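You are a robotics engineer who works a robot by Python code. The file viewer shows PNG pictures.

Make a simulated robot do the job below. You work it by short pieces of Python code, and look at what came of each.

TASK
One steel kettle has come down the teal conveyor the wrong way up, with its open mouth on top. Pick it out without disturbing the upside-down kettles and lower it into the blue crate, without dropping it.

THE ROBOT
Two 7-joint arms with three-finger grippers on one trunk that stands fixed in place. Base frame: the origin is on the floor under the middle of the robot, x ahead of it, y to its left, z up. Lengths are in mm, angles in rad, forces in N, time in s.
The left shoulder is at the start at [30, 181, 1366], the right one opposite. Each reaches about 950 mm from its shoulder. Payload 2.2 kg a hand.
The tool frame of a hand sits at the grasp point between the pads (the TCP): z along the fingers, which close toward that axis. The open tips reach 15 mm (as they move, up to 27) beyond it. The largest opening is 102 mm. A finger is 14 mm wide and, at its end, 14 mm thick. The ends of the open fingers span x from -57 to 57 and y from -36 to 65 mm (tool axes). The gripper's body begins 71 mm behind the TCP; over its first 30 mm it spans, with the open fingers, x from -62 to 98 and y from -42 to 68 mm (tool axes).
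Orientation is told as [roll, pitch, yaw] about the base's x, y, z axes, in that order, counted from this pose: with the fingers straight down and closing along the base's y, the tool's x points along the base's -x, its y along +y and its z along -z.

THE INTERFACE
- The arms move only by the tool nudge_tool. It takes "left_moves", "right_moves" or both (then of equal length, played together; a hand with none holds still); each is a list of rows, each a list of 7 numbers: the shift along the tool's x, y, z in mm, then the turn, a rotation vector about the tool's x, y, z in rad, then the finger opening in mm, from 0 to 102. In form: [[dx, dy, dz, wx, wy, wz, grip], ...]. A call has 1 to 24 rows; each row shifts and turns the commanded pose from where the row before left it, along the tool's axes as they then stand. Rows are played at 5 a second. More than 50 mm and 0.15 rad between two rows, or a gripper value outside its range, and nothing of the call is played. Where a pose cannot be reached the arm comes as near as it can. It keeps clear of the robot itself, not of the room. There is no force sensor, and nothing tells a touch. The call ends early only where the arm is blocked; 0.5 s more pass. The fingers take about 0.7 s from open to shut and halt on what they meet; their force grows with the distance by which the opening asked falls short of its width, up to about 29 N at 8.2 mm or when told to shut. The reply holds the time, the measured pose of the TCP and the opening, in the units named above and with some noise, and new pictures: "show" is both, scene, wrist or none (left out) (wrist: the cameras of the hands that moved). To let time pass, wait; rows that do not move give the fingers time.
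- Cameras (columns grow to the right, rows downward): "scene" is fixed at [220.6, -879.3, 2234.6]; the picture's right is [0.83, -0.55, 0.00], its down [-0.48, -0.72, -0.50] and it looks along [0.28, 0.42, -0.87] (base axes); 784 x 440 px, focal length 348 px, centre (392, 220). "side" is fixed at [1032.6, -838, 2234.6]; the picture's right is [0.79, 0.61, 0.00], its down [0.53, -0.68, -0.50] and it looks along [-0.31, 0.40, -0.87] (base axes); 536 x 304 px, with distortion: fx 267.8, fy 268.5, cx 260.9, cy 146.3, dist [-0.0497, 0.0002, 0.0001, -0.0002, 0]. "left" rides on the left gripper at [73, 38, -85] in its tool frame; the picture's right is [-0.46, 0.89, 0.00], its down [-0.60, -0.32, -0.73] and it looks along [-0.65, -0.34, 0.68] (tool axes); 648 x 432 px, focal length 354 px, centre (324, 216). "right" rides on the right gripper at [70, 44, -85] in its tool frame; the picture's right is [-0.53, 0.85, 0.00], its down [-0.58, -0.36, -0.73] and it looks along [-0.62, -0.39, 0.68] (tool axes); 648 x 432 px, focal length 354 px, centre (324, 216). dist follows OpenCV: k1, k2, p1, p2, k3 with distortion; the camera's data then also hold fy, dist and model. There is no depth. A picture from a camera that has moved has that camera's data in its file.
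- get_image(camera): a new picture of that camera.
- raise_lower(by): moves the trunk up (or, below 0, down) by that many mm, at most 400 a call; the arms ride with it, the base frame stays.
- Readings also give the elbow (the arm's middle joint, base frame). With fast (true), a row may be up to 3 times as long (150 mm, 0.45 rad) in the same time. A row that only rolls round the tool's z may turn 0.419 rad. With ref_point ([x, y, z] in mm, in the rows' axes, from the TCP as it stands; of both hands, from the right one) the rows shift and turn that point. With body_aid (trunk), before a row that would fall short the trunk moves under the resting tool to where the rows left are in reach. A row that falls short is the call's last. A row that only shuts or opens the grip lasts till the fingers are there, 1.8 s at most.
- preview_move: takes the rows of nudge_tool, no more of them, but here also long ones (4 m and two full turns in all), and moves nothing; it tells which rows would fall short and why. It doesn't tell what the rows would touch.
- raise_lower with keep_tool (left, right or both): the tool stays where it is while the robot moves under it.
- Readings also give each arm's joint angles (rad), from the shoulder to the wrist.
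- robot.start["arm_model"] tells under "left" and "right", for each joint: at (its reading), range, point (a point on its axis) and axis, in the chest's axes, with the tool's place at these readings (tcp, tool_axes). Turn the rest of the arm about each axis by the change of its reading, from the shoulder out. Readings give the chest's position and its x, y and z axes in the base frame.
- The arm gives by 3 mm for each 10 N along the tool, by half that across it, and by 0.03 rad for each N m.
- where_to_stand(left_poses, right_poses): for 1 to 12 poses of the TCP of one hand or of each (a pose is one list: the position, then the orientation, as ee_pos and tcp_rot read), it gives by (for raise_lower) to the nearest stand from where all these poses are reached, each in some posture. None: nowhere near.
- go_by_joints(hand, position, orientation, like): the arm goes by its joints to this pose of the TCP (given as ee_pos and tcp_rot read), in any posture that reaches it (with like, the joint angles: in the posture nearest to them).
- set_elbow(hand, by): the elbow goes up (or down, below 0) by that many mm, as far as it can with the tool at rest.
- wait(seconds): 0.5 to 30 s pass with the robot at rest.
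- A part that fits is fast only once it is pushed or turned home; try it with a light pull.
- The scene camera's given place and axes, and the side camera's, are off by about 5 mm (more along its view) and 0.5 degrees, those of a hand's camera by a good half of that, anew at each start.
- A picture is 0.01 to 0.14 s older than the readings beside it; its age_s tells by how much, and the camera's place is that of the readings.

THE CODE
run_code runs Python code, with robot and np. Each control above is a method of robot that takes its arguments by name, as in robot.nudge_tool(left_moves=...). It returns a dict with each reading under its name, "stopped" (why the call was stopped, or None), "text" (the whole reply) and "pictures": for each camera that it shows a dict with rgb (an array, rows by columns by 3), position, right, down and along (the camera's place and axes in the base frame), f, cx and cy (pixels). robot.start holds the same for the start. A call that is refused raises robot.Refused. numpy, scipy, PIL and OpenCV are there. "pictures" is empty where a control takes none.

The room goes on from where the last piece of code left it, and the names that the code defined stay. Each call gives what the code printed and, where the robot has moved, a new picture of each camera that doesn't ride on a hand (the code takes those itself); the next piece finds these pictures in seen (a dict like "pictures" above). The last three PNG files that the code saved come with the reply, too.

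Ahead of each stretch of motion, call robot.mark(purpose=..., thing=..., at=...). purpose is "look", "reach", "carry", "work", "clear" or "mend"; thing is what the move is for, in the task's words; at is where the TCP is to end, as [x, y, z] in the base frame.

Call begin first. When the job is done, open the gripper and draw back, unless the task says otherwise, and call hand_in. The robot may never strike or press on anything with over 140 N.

Request:
begin()

```text
The code runs in /workdir/runs/start0.
clock: 0.0
left_ee_pos: [501.9, 253.1, 1398.0]
left_tcp_rot: [0.0, 0.004, 0.0]
left_width: 100.2
left_joint angles: [-0.047, 0.232, 0.037, 1.646, -0.368, 1.262, 0.168]
left_elbow: [163.7, 296.3, 1699.0]
right_ee_pos: [344.4, -473.4, 1345.2]
right_tcp_rot: [0.001, 0.001, 0.0]
right_width: 99.5
right_joint angles: [0.579, -0.103, 0.164, 1.833, -0.332, 1.073, -0.445]
right_elbow: [55.1, -323.0, 1708.8]
trunk travel left (down, up): [-450.0, 90.0]
chest position: [3.5, -0.1, 1364.4]
chest axes: [[1.0, -0.0004, -0.0023], [0.0004, 1.0, 0.0005], [0.0023, -0.0005, 1.0]]
at 0 s; pictures: scene, side
```

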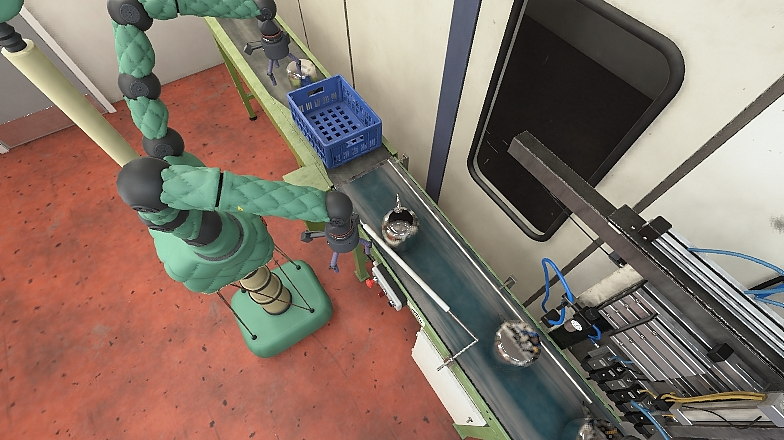

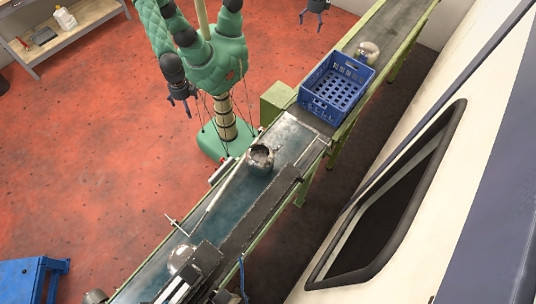

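```python
from PIL import Image
import cv2
print(robot.start.keys())
P=robot.start['pictures']
for k,v in P.items():
    print(k,{a:(b if a!='rgb' else b.shape) for a,b in v.items()})
print(robot.start['arm_model'])
def crop(p,box,s,name):
    im=Image.fromarray(p['rgb'] if isinstance(p,dict) else p).crop(box)
    im=im.resize((im.width*s,im.height*s),Image.BICUBIC); im.save(name)
crop(P['scene'],(270,40,470,280),5,'a.png')
crop(P['side'],(210,30,400,210),6,'b.png')
crop(P['scene'],(430,260,650,440),5,'c.png')
```

```text
dict_keys(['stopped', 'text', 'clock', 'left_ee_pos', 'left_tcp_rot', 'left_width', 'left_joint angles', 'left_elbow', 'right_ee_pos', 'right_tcp_rot', 'right_width', 'right_joint angles', 'right_elbow', 'trunk travel left (down, up)', 'chest position', 'chest axes', 'pictures', 'arm_model'])
scene {'position': array([ 220.6, -879.3, 2234.6]), 'right': array([ 0.8334, -0.5526,  0.    ]), 'down': array([-0.4782, -0.7212, -0.5011]), 'along': array([ 0.2769,  0.4176, -0.8654]), 'f': 348.5, 'cx': 392.0, 'cy': 220.0, 'age_s': 0.096, 'rgb': (440, 784, 3)}
right {'position': array([ 273.6, -430.2, 1429.2]), 'right': array([ 0.5336,  0.8458, -0.001 ]), 'down': array([ 0.5777, -0.3635,  0.7308]), 'along': array([ 0.6177, -0.3905, -0.6826]), 'f': 354.2, 'cx': 324.0, 'cy': 216.0, 'age_s': 0.046, 'rgb': (432, 648, 3)}
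left {'position': array([ 428.8,  292.4, 1482.4]), 'right': array([ 4.637e-01,  8.860e-01, -1.000e-04]), 'down': array([ 0.6057, -0.317 ,  0.7298]), 'along': array([ 0.6466, -0.3385, -0.6836]), 'f': 354.2, 'cx': 324.0, 'cy': 216.0, 'age_s': 0.018, 'rgb': (432, 648, 3)}
side {'position': array([1032.6, -838. , 2234.6]), 'right': array([0.7903, 0.6127, 0.    ]), 'down': array([ 0.5305, -0.6844, -0.5001]), 'along': array([-0.3064,  0.3953, -0.866 ]), 'f': 267.8, 'cx': 260.9, 'cy': 146.3, 'fy': 268.5, 'dist': array([-0.0497,  0.0002,  0.0001, -0.0002,  0.    ]), 'model': 'radial', 'age_s': 0.099, 'rgb': (304, 536, 3)}
{'left': {'at': [-0.0473, 0.23283, 0.03665, 1.64602, -0.36774, 1.26257, 0.16738], 'range': [[-2.25147, 2.25147], [-1.46608, 2.05949], [-0.45379, 1.65806], [0.03491, 2.56563], [-2.86234, 2.86234], [-2.00713, 2.00713], [-3.00197, 3.00197]], 'point': [[27.3, 124.4, -156.0], [26.9, 182.0, 1.3], [69.7, 242.6, 173.2], [155.7, 297.2, 334.8], [272.5, 291.5, 335.4], [493.6, 254.4, 264.9], [493.8, 254.4, 194.9]], 'axis': [[-0.0021, 0.3434, 0.9392], [0.048, 0.9381, -0.3429], [0.048, 0.9381, -0.3429], [0.048, 0.9381, -0.3429], [-0.9408, 0.1578, 0.3], [0.1654, 0.9862, 0.0001], [-0.0036, 0.0005, 1.0]], 'slides': [False, False, False, False, False, False, False], 'tcp': [494.4, 254.3, 36.4], 'tool_axes': [[-1.0, -0.0012, -0.0036], [-0.0012, 1.0, -0.0005], [0.0036, -0.0005, -1.0]]}, 'right': {'at': [0.57858, -0.1035, 0.16406, 1.83329, -0.33196, 1.07338, -0.44541], 'range': [[-2.25147, 2.25147], [-1.46608, 2.05949], [-0.45379, 1.65806], [0.03491, 2.56563], [-2.86234, 2.86234], [-2.00713, 2.00713], [-3.00197, 3.00197]], 'point': [[27.3, -123.2, -155.9], [26.9, -180.5, 1.5], [10.3, -234.4, 180.0], [51.2, -322.9, 344.3], [149.2, -383.3, 323.5], [336.0, -472.2, 212.1], [336.2, -472.3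, 142.1]], 'axis': [[0.0021, 0.3424, -0.9396], [0.5462, 0.7866, 0.2879], [0.5462, 0.7866, 0.2879], [0.5462, 0.7866, 0.2879], [0.795, -0.3785, -0.4741], [0.4304, 0.9026, 0.001], [0.0036, -0.0006, -1.0]], 'slides': [False, False, False, False, False, False, False], 'tcp': [336.8, -472.4, -16.4], 'tool_axes': [[-1.0, -0.0004, -0.0036], [-0.0004, 1.0, -0.0006], [0.0036, -0.0006, -1.0]]}}
at 0 s; pictures: a.png, b.png, c.png
```

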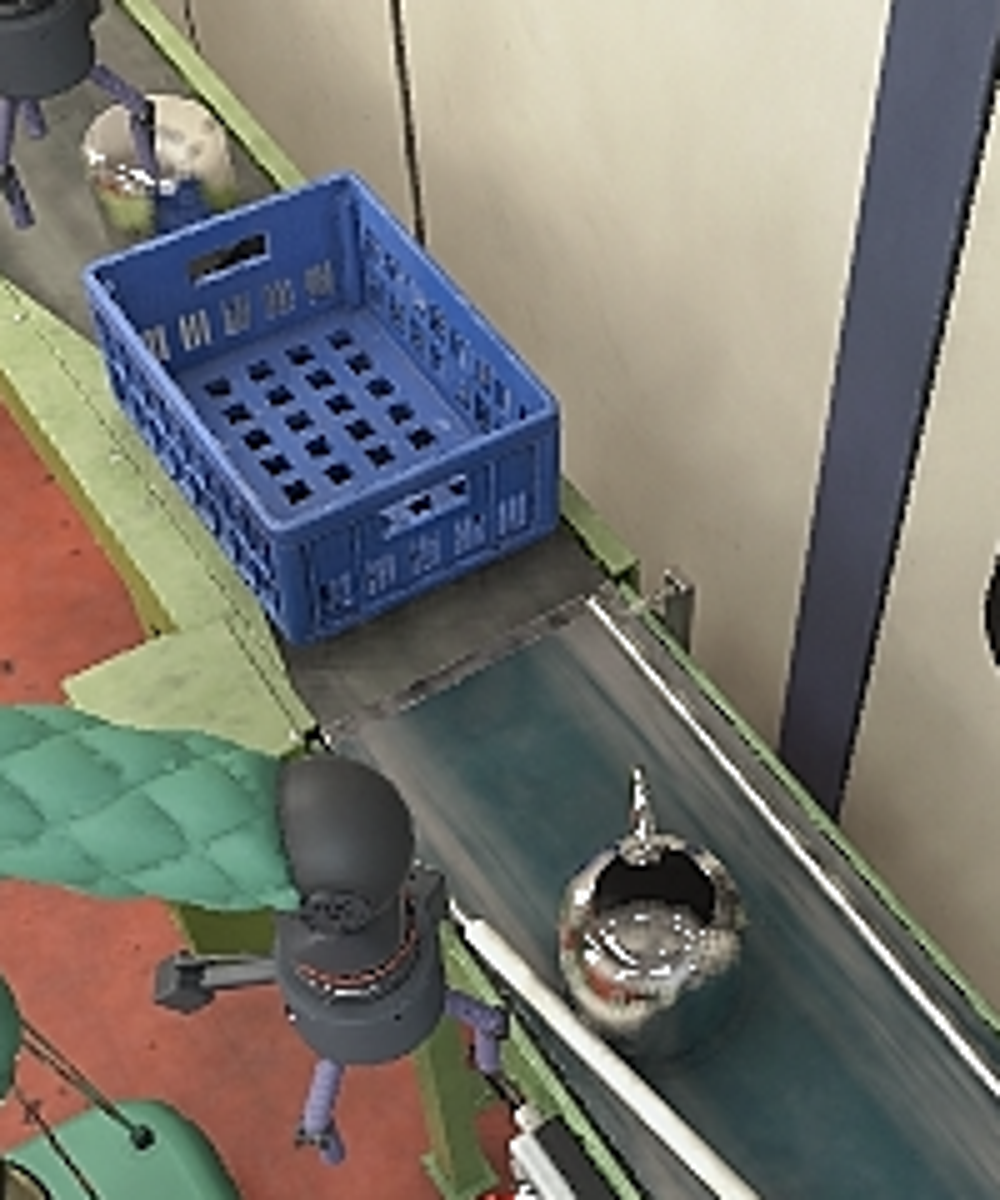

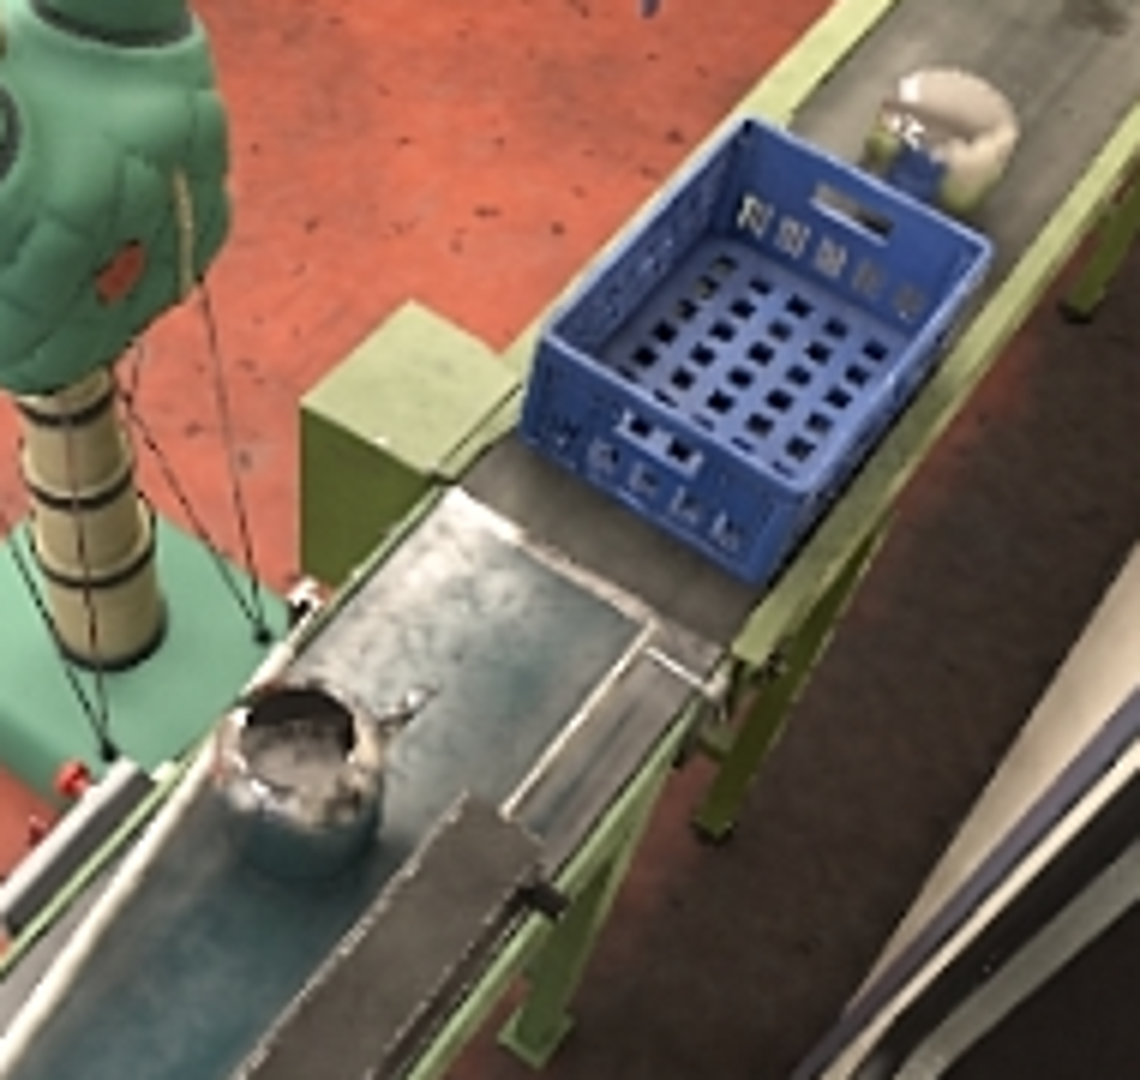

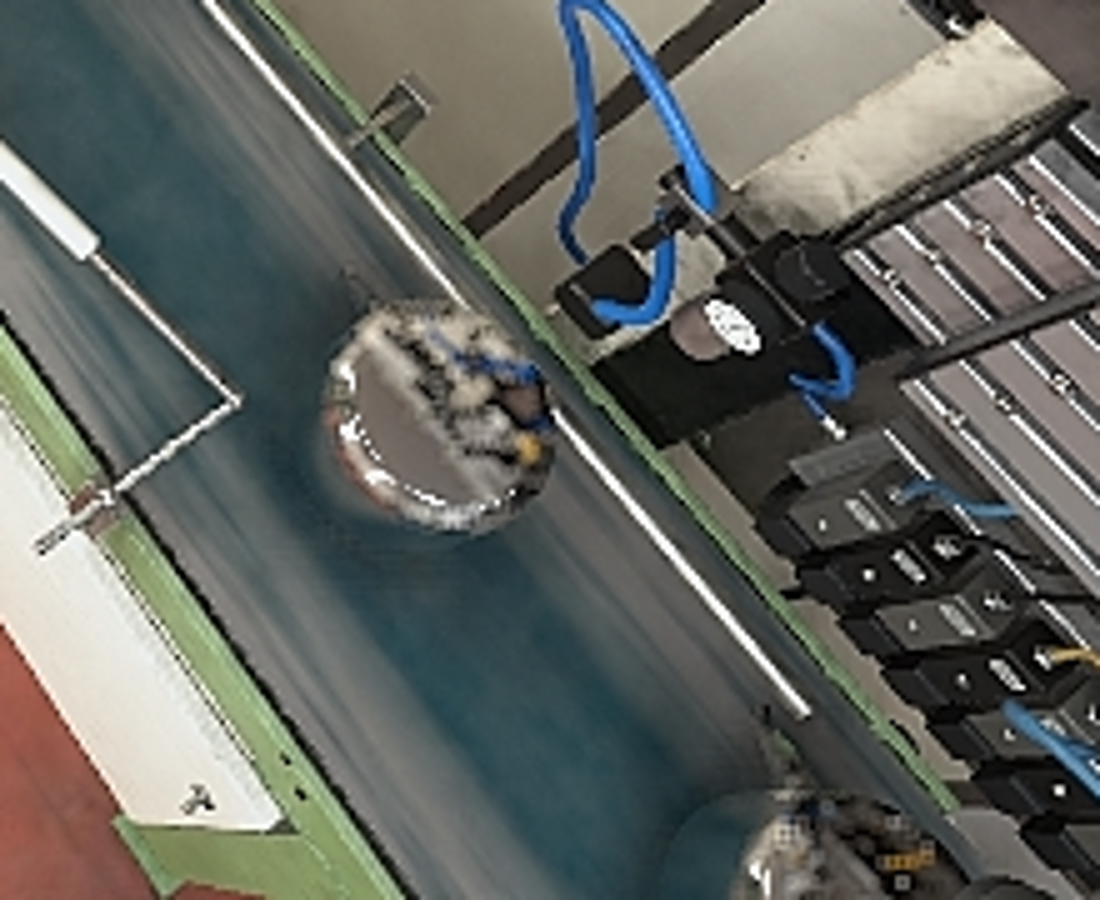

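```python
Image.fromarray(P['right']['rgb']).resize((1296,864),Image.BICUBIC).save('a.png')
Image.fromarray(P['left']['rgb']).resize((1296,864),Image.BICUBIC).save('b.png')
r=robot.get_image(camera='scene'); print(r['text'])
crop(r['pictures']['scene'],(360,180,440,260),12,'c.png')
```

```text
taken
at 0 s; pictures: a.png, b.png, c.png
```

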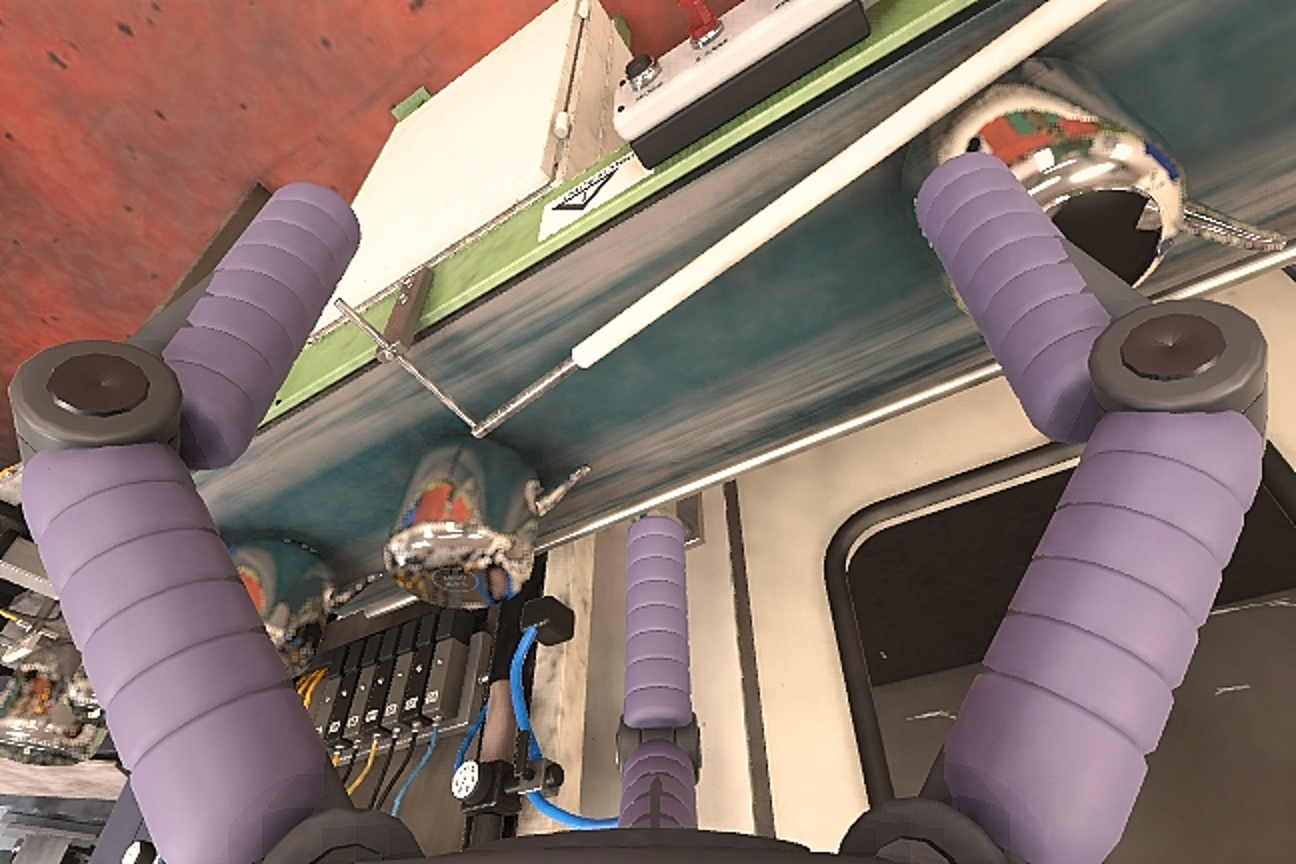

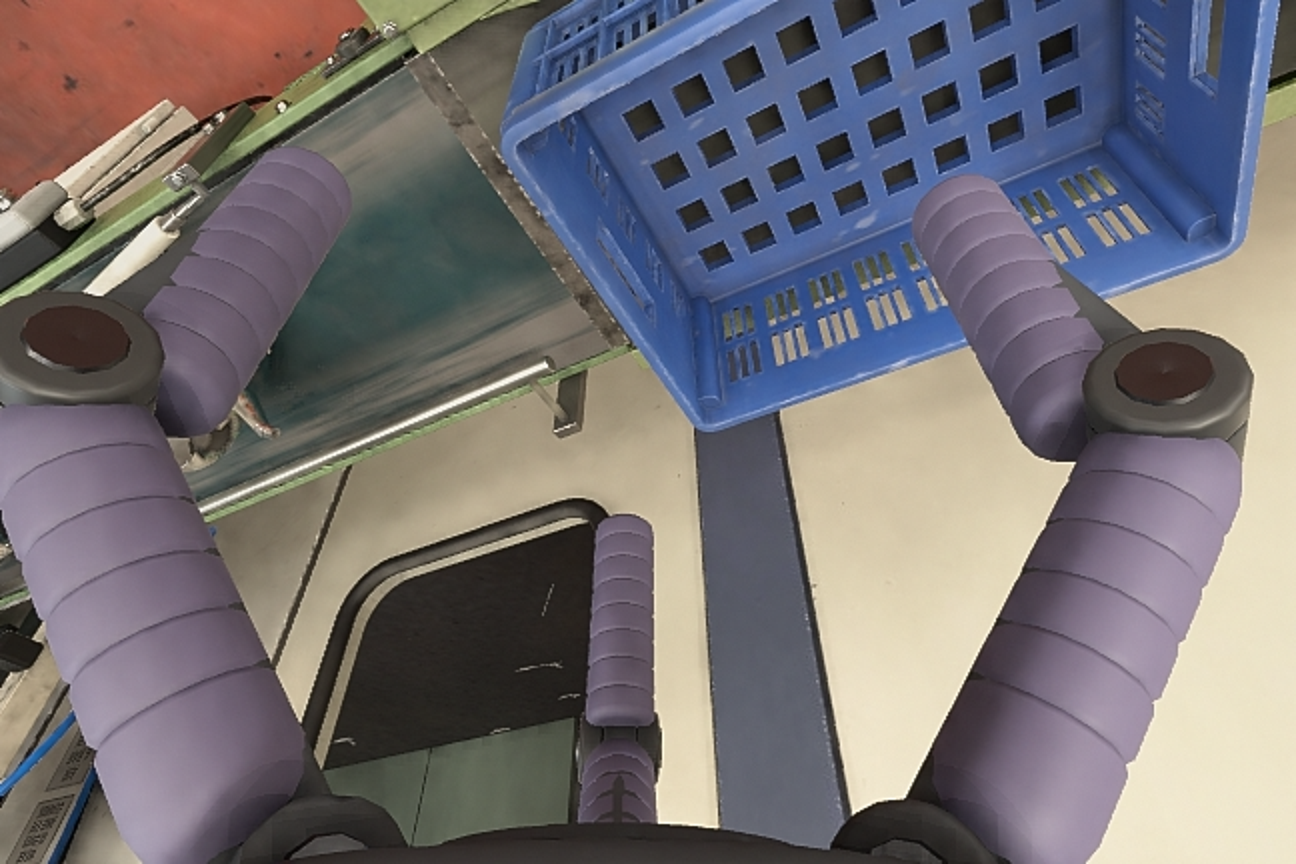

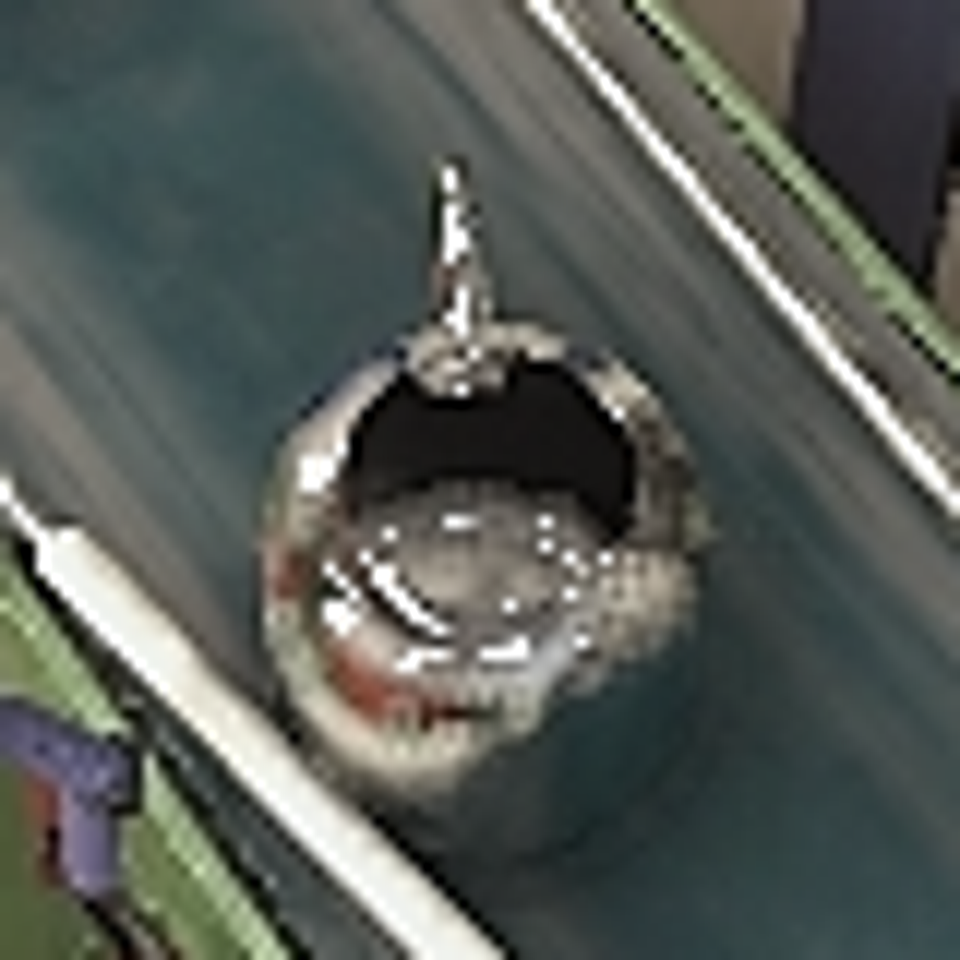

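```python
def ray(p,u,v):
    fy=p.get('fy',p['f'])
    x=(u-p['cx'])/p['f']; y=(v-p['cy'])/fy
    if 'dist' in p:
        K=np.array([[p['f'],0,p['cx']],[0,fy,p['cy']],[0,0,1]])
        x,y=cv2.undistortPoints(np.array([[[u,v]]],float),K,np.array(p['dist']))[0,0]
    d=p['right']*x+p['down']*y+p['along']
    return np.array(p['position'],float),d/np.linalg.norm(d)
def proj(p,X):
    X=np.atleast_2d(X)-p['position']
    z=X@p['along']; x=X@p['right']/z; y=X@p['down']/z
    if 'dist' in p:
        k=p['dist']; r2=x*x+y*y; s=1+k[0]*r2+k[1]*r2*r2
        x,y=x*s+2*k[2]*x*y+k[3]*(r2+2*x*x), y*s+k[2]*(r2+2*y*y)+2*k[3]*x*y
    return np.c_[x*p['f']+p['cx'],y*p.get('fy',p['f'])+p['cy']]
def tri(*obs):
    A=np.zeros((3,3));b=np.zeros(3);R=[]
    for p,u,v in obs:
        o,d=ray(p,u,v);M=np.eye(3)-np.outer(d,d);A+=M;b+=M@o;R.append((o,M))
    X=np.linalg.solve(A,b)
    return X.round(1),[round(float(np.linalg.norm(M@(X-o))),1) for o,M in R]
def onz(p,u,v,z):
    o,d=ray(p,u,v); return (o+d*(z-o[2])/d[2]).round(1)
S,D,R_,L_=P['scene'],P['side'],P['right'],P['left']
sa=lambda u,v:(S,270+u/5,40+v/5)
sb=lambda u,v:(D,210+u/6,30+v/6)
print('tip',tri((S,397.5,193.3),(D,282.5,145),(R_,641.5,121.5),(L_,138.5,216.5)))
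print('mouth',tri((S,400.6,221.7),(D,259.7,153.3)))
print('crate near-robot -y',tri(sa(283,530),sb(545,335),(L_,252,65)))
print('crate far -y',tri(sa(555,408),sb(803,492),(L_,352,214)))
print('crate far +y',tri(sa(350,175),sb(992,243),(L_,620,124)))
print('crate near +y',tri(sa(85,272),sb(750,120)))
print('crate bottom near -y',tri(sa(297,645),sb(522,437)))
print('crate bottom far -y',tri(sa(557,527),sb(762,583)))
print('belt end near',tri(sa(325,730),sb(452,490),(L_,208,29)))
print('rail end',tri(sa(590,600),sb(652,625),(L_,275,182)))
crop(P['side'],(235,130,295,190),16,'a.png')
crop(P['right'],(440,10,648,180),6,'b.png')
```

```text
tip (array([ 690.4, -220. , 1044.3]), [7.7, 4.1, 5.9, 3.2])
mouth (array([ 628.5, -326.3, 1035.1]), [0.4, 0.4])
crate near-robot -y (array([ 555.2,  141.5, 1083. ]), [2.6, 6.6, 8.8])
crate far -y (array([ 839.9,  138.1, 1073.4]), [5.8, 6.7, 7.3])
crate far +y (array([ 842.7,  526.5, 1076.7]), [4.6, 7.0, 8.2])
crate near +y (array([ 558. ,  555.9, 1066.7]), [2.7, 2.7])
crate bottom near -y (array([550. , 158.6, 910.4]), [2.1, 2.1])
crate bottom far -y (array([842.1, 154.8, 903.3]), [0.1, 0.1])
belt end near (array([525.9,  51.5, 914.9]), [4.4, 7.7, 5.8])
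rail end (array([788.2,   2.8, 970.9]), [5.9, 5.7, 4.4])
at 0 s; pictures: a.png, b.png
```

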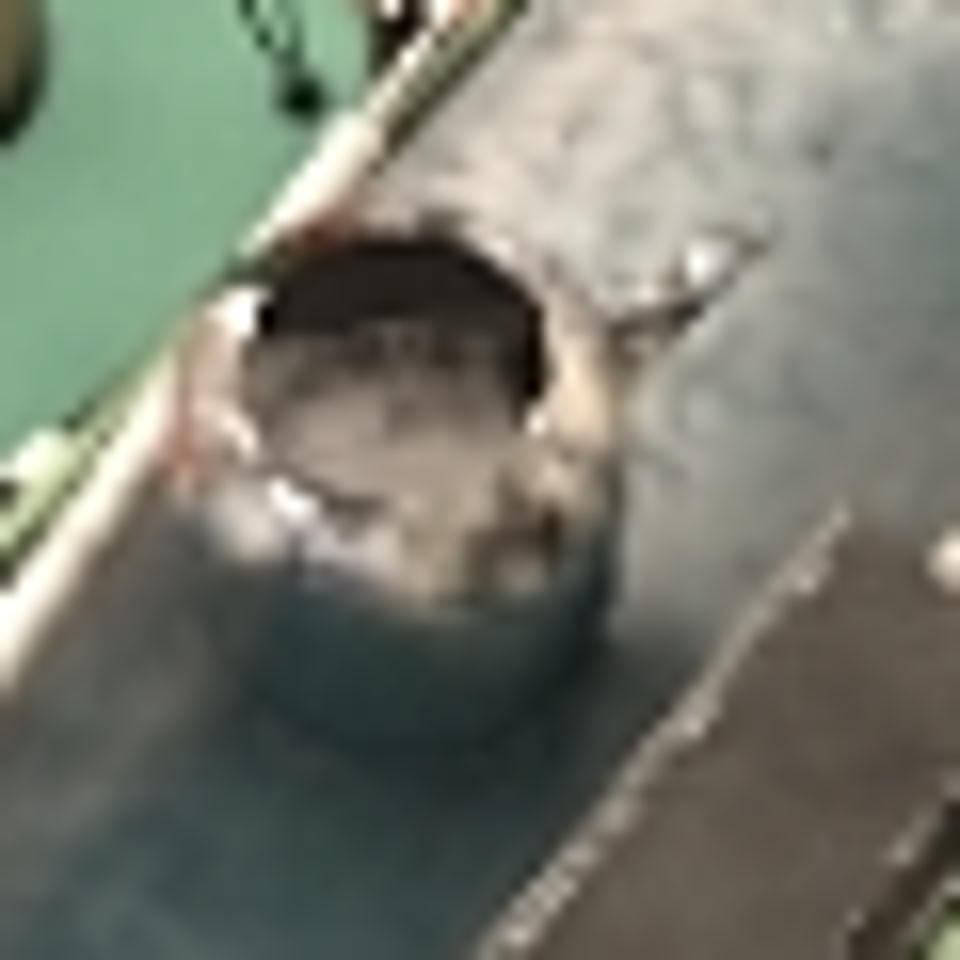

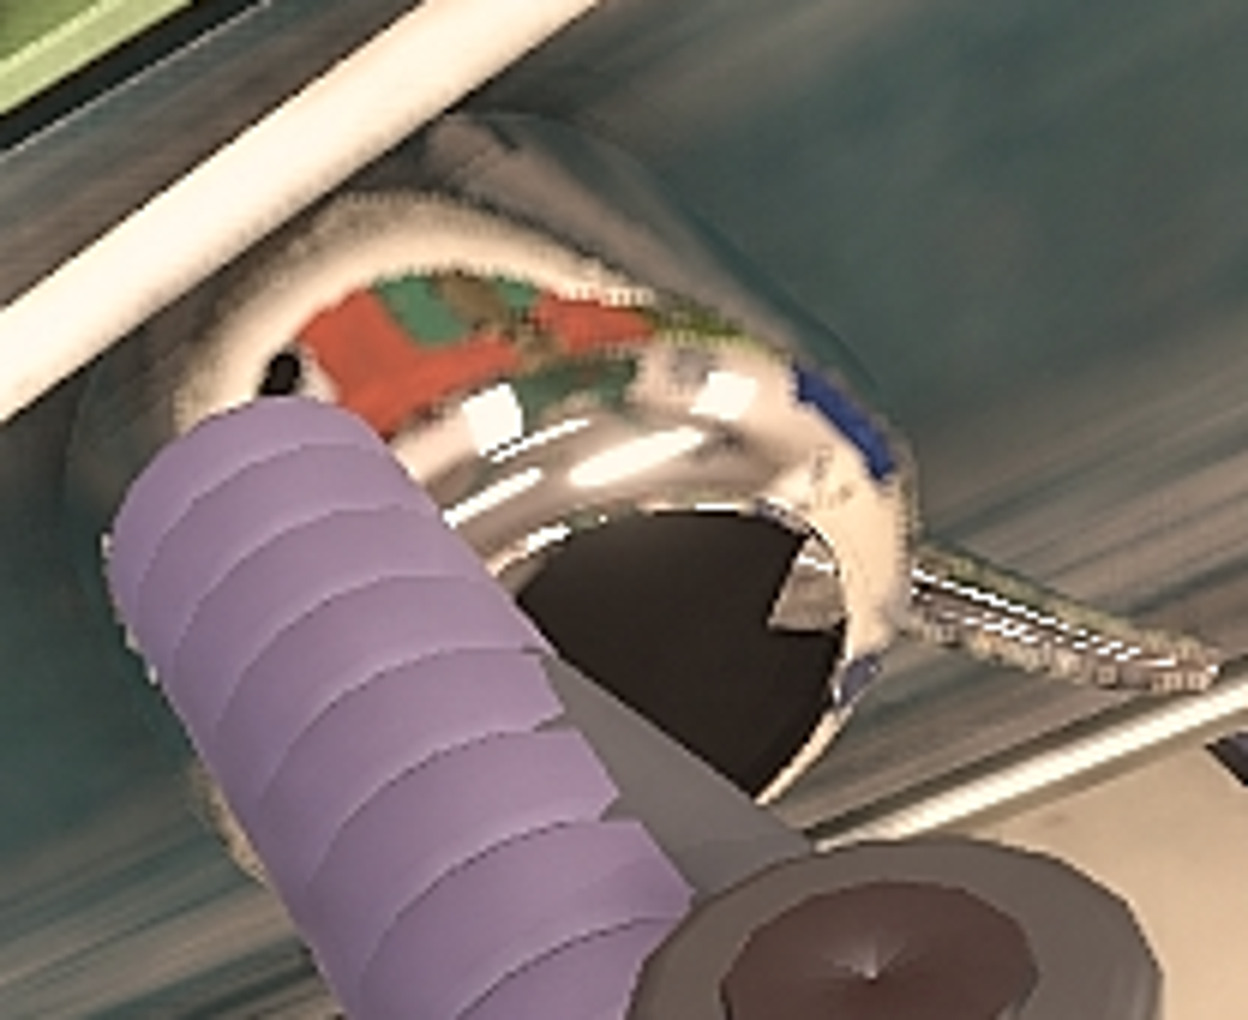

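```python
crop(P['right'],(90,190,320,350),6,'a.png')
crop(P['scene'],(470,100,700,300),5,'b.png')
crop(P['side'],(130,140,330,304),6,'c.png')
```

```text
at 0 s; pictures: a.png, b.png, c.png
```

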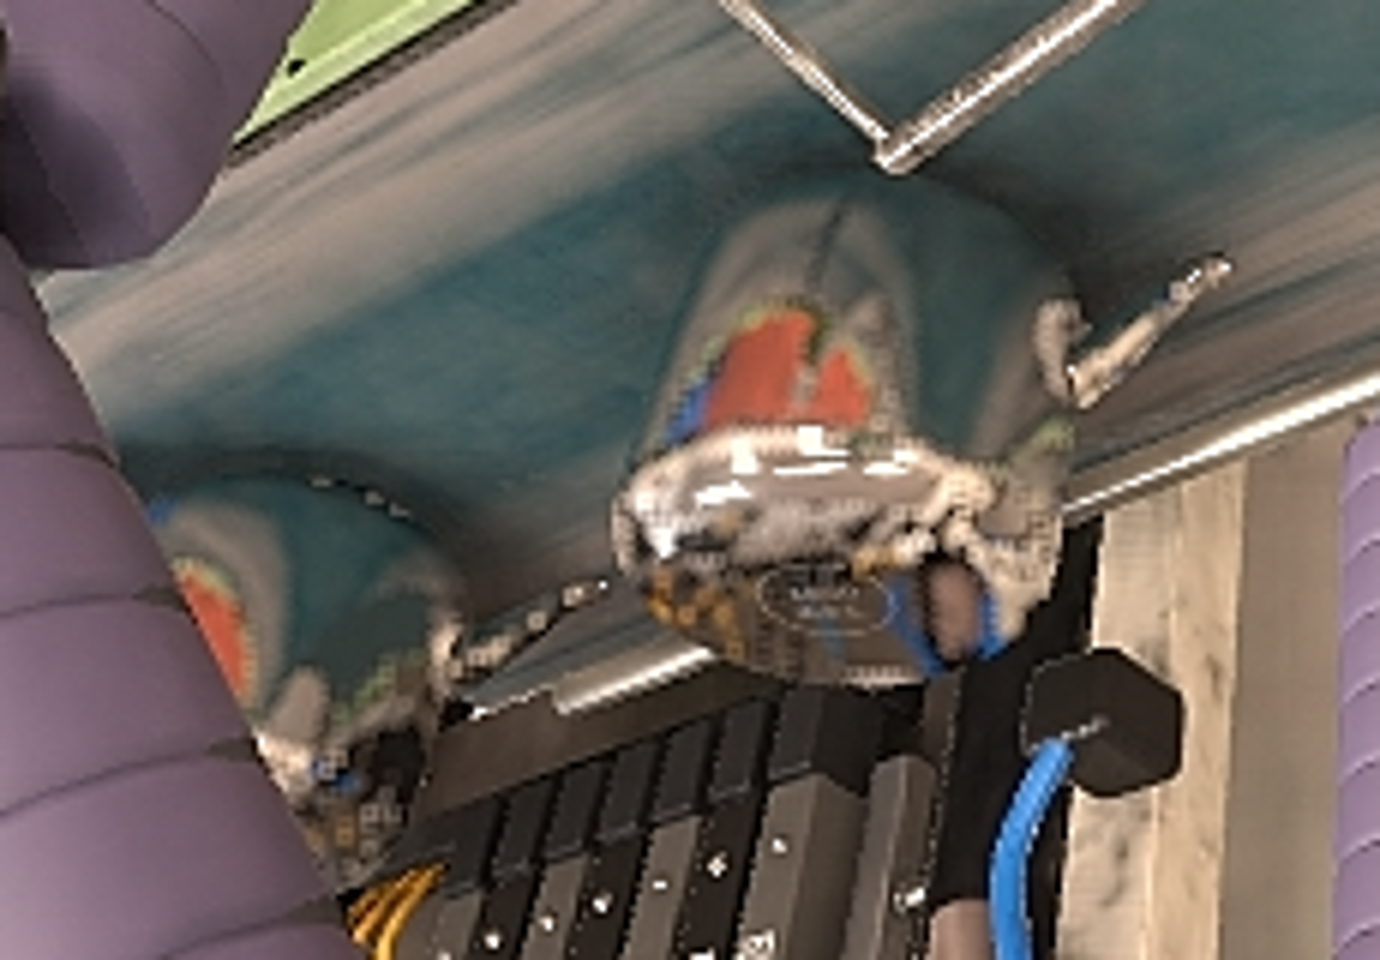

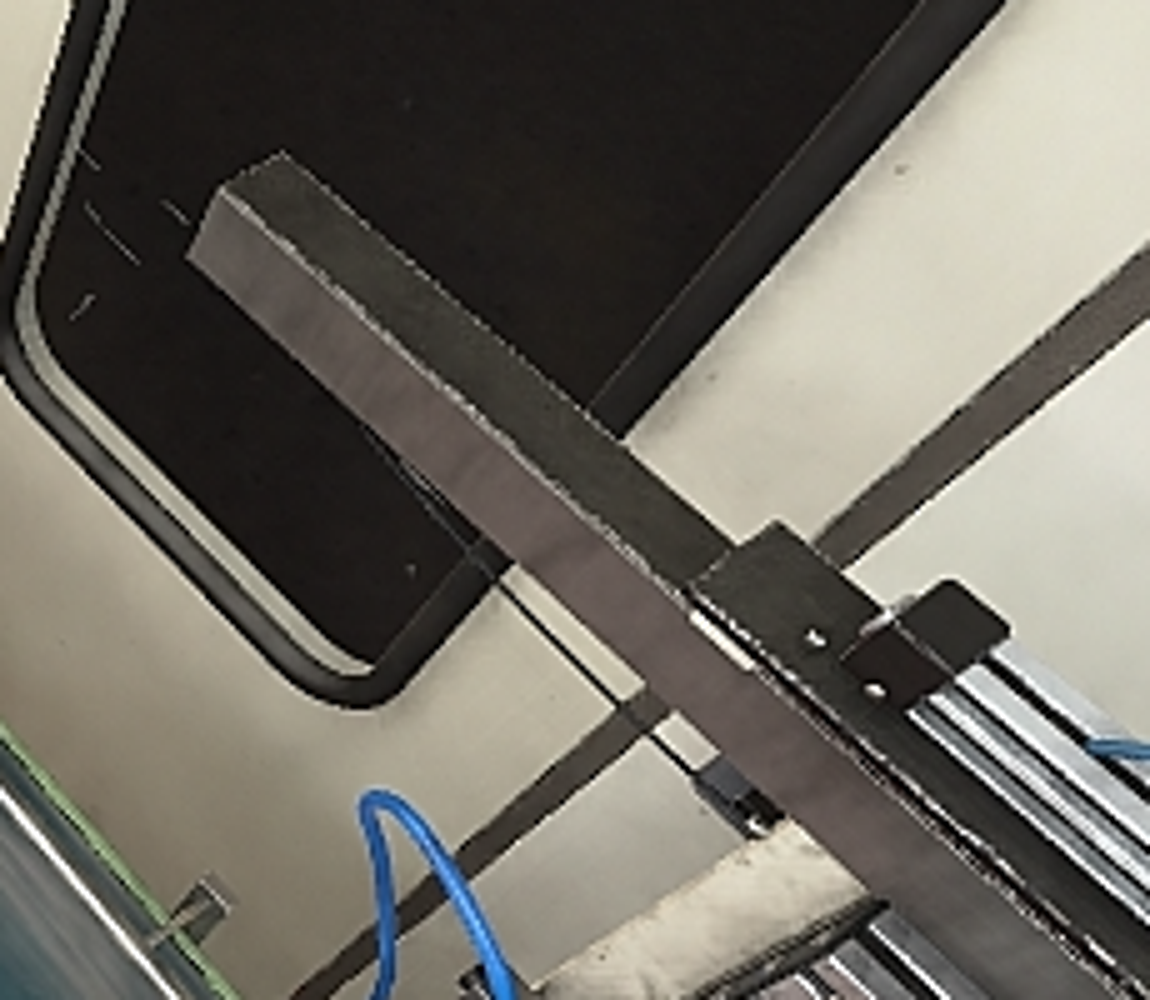

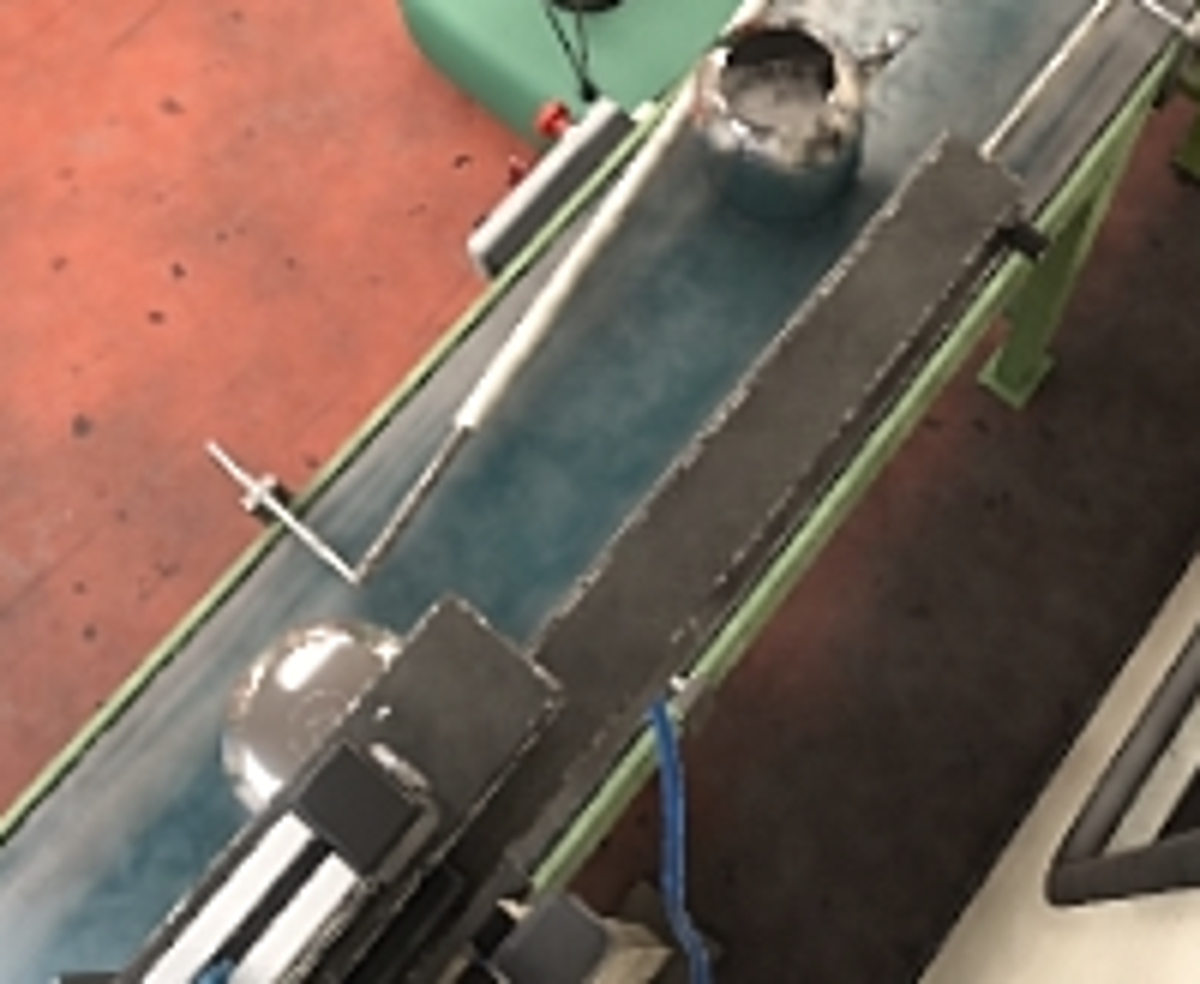

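```python
from scipy.optimize import least_squares
print('beam',tri((S,470+222/5,100+190/5),(D,130+947/6,140+133/6)),tri((S,470+283/5,100+152/5),(D,130+1025/6,140+182/6)))
print('rail corner',tri((S,430+240/5,260+402/5),(D,130+357/6,140+580/6),(R_,90+893/6,190+165/6)))
print('rail sleeve end',tri((S,430+92/5,260+250/5),(D,130+465/6,140+425/6),(R_,289,179)))
print('k2 bottom',tri((S,430+440/5,260+415/5),(R_,90+828/6,190+600/6)))
rimS=[(360+u/12,180+v/12) for u,v in [(348,450),(370,405),(400,378),(545,362),(590,390),(625,435),(638,490),(628,540),(345,510),(400,595),(450,632)]]
rimD=[(235+u/16,130+v/16) for u,v in [(258,320),(290,268),(350,240),(420,236),(490,262),(535,315),(546,370),(530,420),(250,400),(275,460),(340,500)]]
rimR=[(440+u/6,10+v/6) for u,v in [(520,590),(570,545),(650,515),(740,512),(800,532),(838,580),(845,640),(830,705),(795,760),(755,797)]]
def res(q,sets):
    out=[]
    for p,pts in sets:
        for u,v in pts:
            X=onz_(p,u,v,q[2]); out.append(np.hypot(X[0]-q[0],X[1]-q[1])-q[3])
    return np.array(out)
def onz_(p,u,v,z):
    o,d=ray(p,u,v); return (o+d*(z-o[2])/d[2])
for nm,sets in [('all',[(S,rimS),(D,rimD),(R_,rimR)]),('SD',[(S,rimS),(D,rimD)]),('SR',[(S,rimS),(R_,rimR)]),('DR',[(D,rimD),(R_,rimR)])]:
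    f=least_squares(res,[628,-326,1035,50],args=(sets,)); print(nm,f.x.round(1),np.abs(f.fun).mean().round(2))
```

```text
beam (array([ 875.7, -502.7, 1516.3]), [1.1, 1.1]) (array([ 921.7, -502.1, 1518.5]), [1.3, 1.3])
rail corner (array([ 613.1, -840.7,  958.4]), [2.6, 1.9, 1.7])
rail sleeve end (array([ 592.3, -699.5,  953.2]), [3.0, 3.2, 4.7])
k2 bottom (array([ 686.5, -919.2, 1057.1]), [3.6, 3.6])
all [ 629.5 -331.  1047.3   47.5] 3.13
SD [ 629.3 -327.  1041.9   49.5] 1.83
SR [ 623.5 -336.2 1056.7   47.6] 3.28
DR [ 630.7 -332.3 1047.    46.5] 2.29
at 0 s; pictures: none, as the robot has not moved
```

```python
from PIL import ImageDraw
def overlay(p,box,s,rings,name,pts=None):
    im=Image.fromarray(p['rgb']).crop(box); im=im.resize((im.width*s,im.height*s),Image.BICUBIC)
    d=ImageDraw.Draw(im); t=np.linspace(0,2*np.pi,100)
    cols=['red','yellow','lime','cyan','magenta','white','orange']
    for i,(cx,cy,z,r) in enumerate(rings):
        uv=(proj(p,np.c_[cx+r*np.cos(t),cy+r*np.sin(t),z+0*t])-box[:2])*s
        d.line([tuple(a) for a in uv],fill=cols[i%7],width=1)
    if pts is not None:
        for a in (proj(p,pts)-box[:2])*s: d.ellipse([a[0]-3,a[1]-3,a[0]+3,a[1]+3],outline='red')
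    im.save(name)
f=least_squares(lambda q:res([q[0],q[1],1048,q[2]],[(R_,rimR)]),[628,-326,50]);print(f.x,f.fun)
cx,cy,r=f.x
overlay(R_,(430,10,648,190),6,[(cx,cy,1048,r),(cx,cy,1035,60),(cx,cy,1015,70),(cx,cy,970,76),(cx,cy,925,78),(cx,cy,908,68)],'a.png')
cx,cy=686,-919
overlay(R_,(170,200,310,320),8,[(cx,cy,1050,60),(cx,cy,1035,78),(cx,cy,990,76),(cx,cy,940,70),(cx,cy,908,48)],'b.png')
cx,cy=629,-327
overlay(S,(360,180,440,260),12,[(cx,cy,1045,48),(cx,cy,1035,60),(cx,cy,1015,70),(cx,cy,970,76),(cx,cy,925,78),(cx,cy,908,68)],'c.png')
```

```text
[ 628.88078425 -333.40652837   44.55824845] [-2.54585809  1.18380929  1.63662824  0.75807441  0.23097187 -0.97857279
 -1.52466797 -0.20111017  0.81751632  0.62320888]
at 0 s; pictures: a.png, b.png, c.png
```

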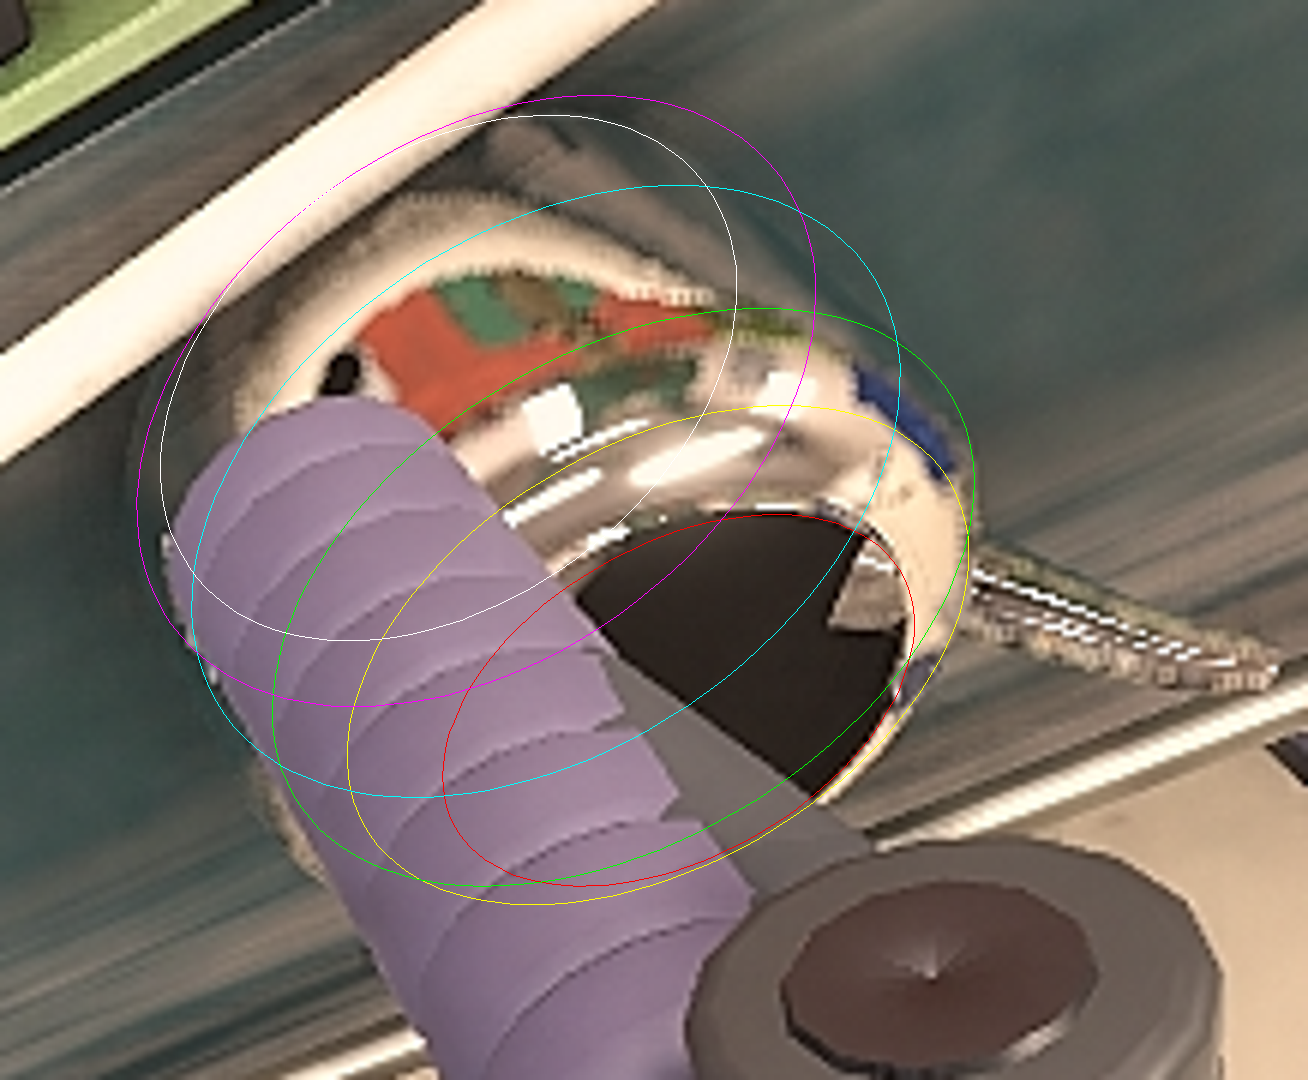

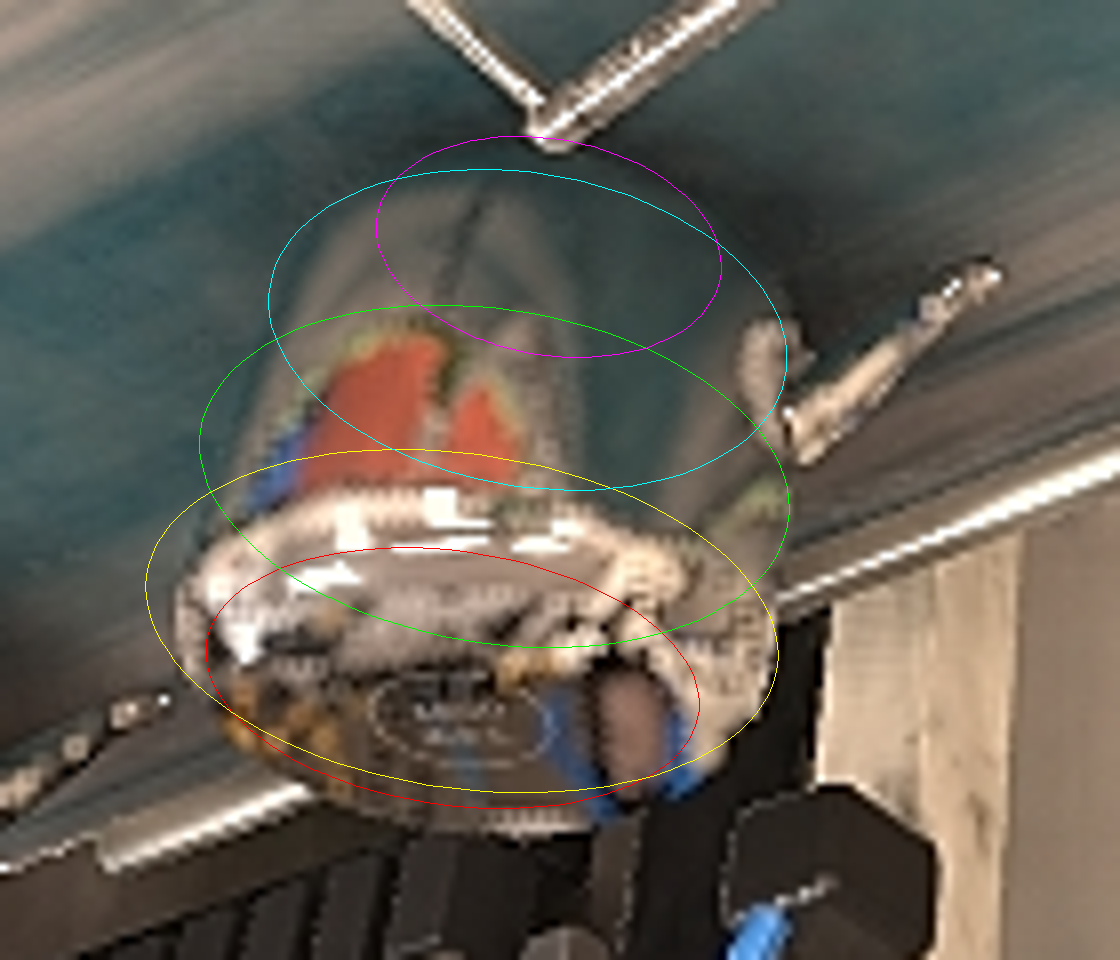

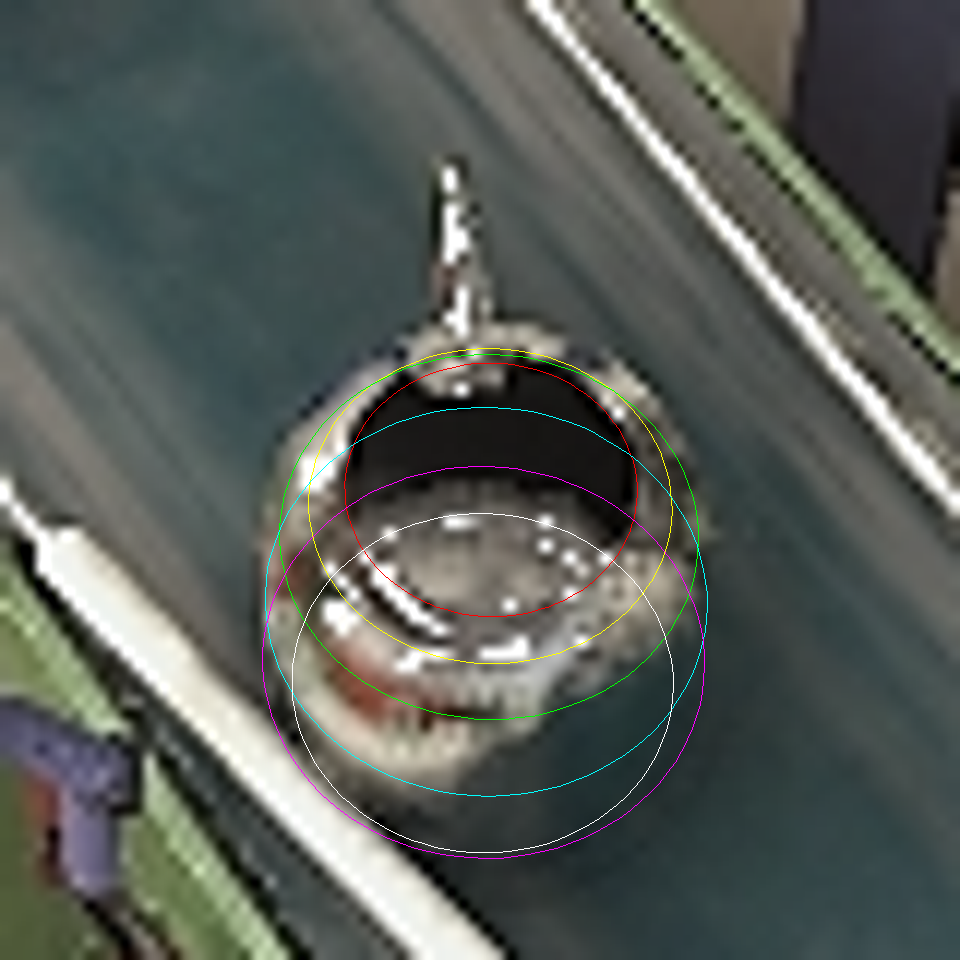

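```python
from scipy.spatial.transform import Rotation as Rot
R0=np.diag([-1.,1,-1])
def Rof(rpy): return Rot.from_euler('xyz',rpy).as_matrix()@R0
def rpyof(R): return Rot.from_matrix(R@R0.T).as_euler('xyz')
st=robot.start
Rr=Rof(st['right_tcp_rot']); pr=np.array(st['right_ee_pos'])
def toolray(p,u,v,R,t):
    o,d=ray(p,u,v); return R.T@(o-t),R.T@d
for nm,u,v,x in [('knuckle',1175,345,10),('tip',965,160,3),('tip inner',915,205,0),('tip outer',1010,165,0),('distal root inner',1040,430,0),('gray back a',1062,240,3),('gray back b',1150,300,3),('prox a',1170,430,7),('prox b',1040,750,7),('prox inner',950,750,0),('prox outer',1140,770,0),('knuckle outer',1268,345,8)]:
    o,d=toolray(R_,u/2,v/2,Rr,pr); X=o+d*(x-o[0])/d[0]; print(nm,X.round(1))
crop(P['scene'],(295,185,385,285),10,'a.png')
crop(P['side'],(285,0,345,45),16,'b.png')
crop(P['scene'],(235,10,305,95),12,'c.png')
```

```text
knuckle [ 10.   61.5 -34.1]
tip [ 3.  56.8 19. ]
tip inner [ 0.  48.2 18.5]
tip outer [ 0.  62.  16.9]
distal root inner [  0.   49.3 -30.7]
gray back a [ 3.  61.  -6.6]
gray back b [  3.   64.3 -21.4]
prox a [  7.   58.  -40.6]
prox b [  7.   38.6 -64.6]
prox inner [  0.   30.9 -61.2]
prox outer [  0.   44.6 -65.2]
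knuckle outer [  8.   67.7 -36. ]
at 0 s; pictures: a.png, b.png, c.png
```

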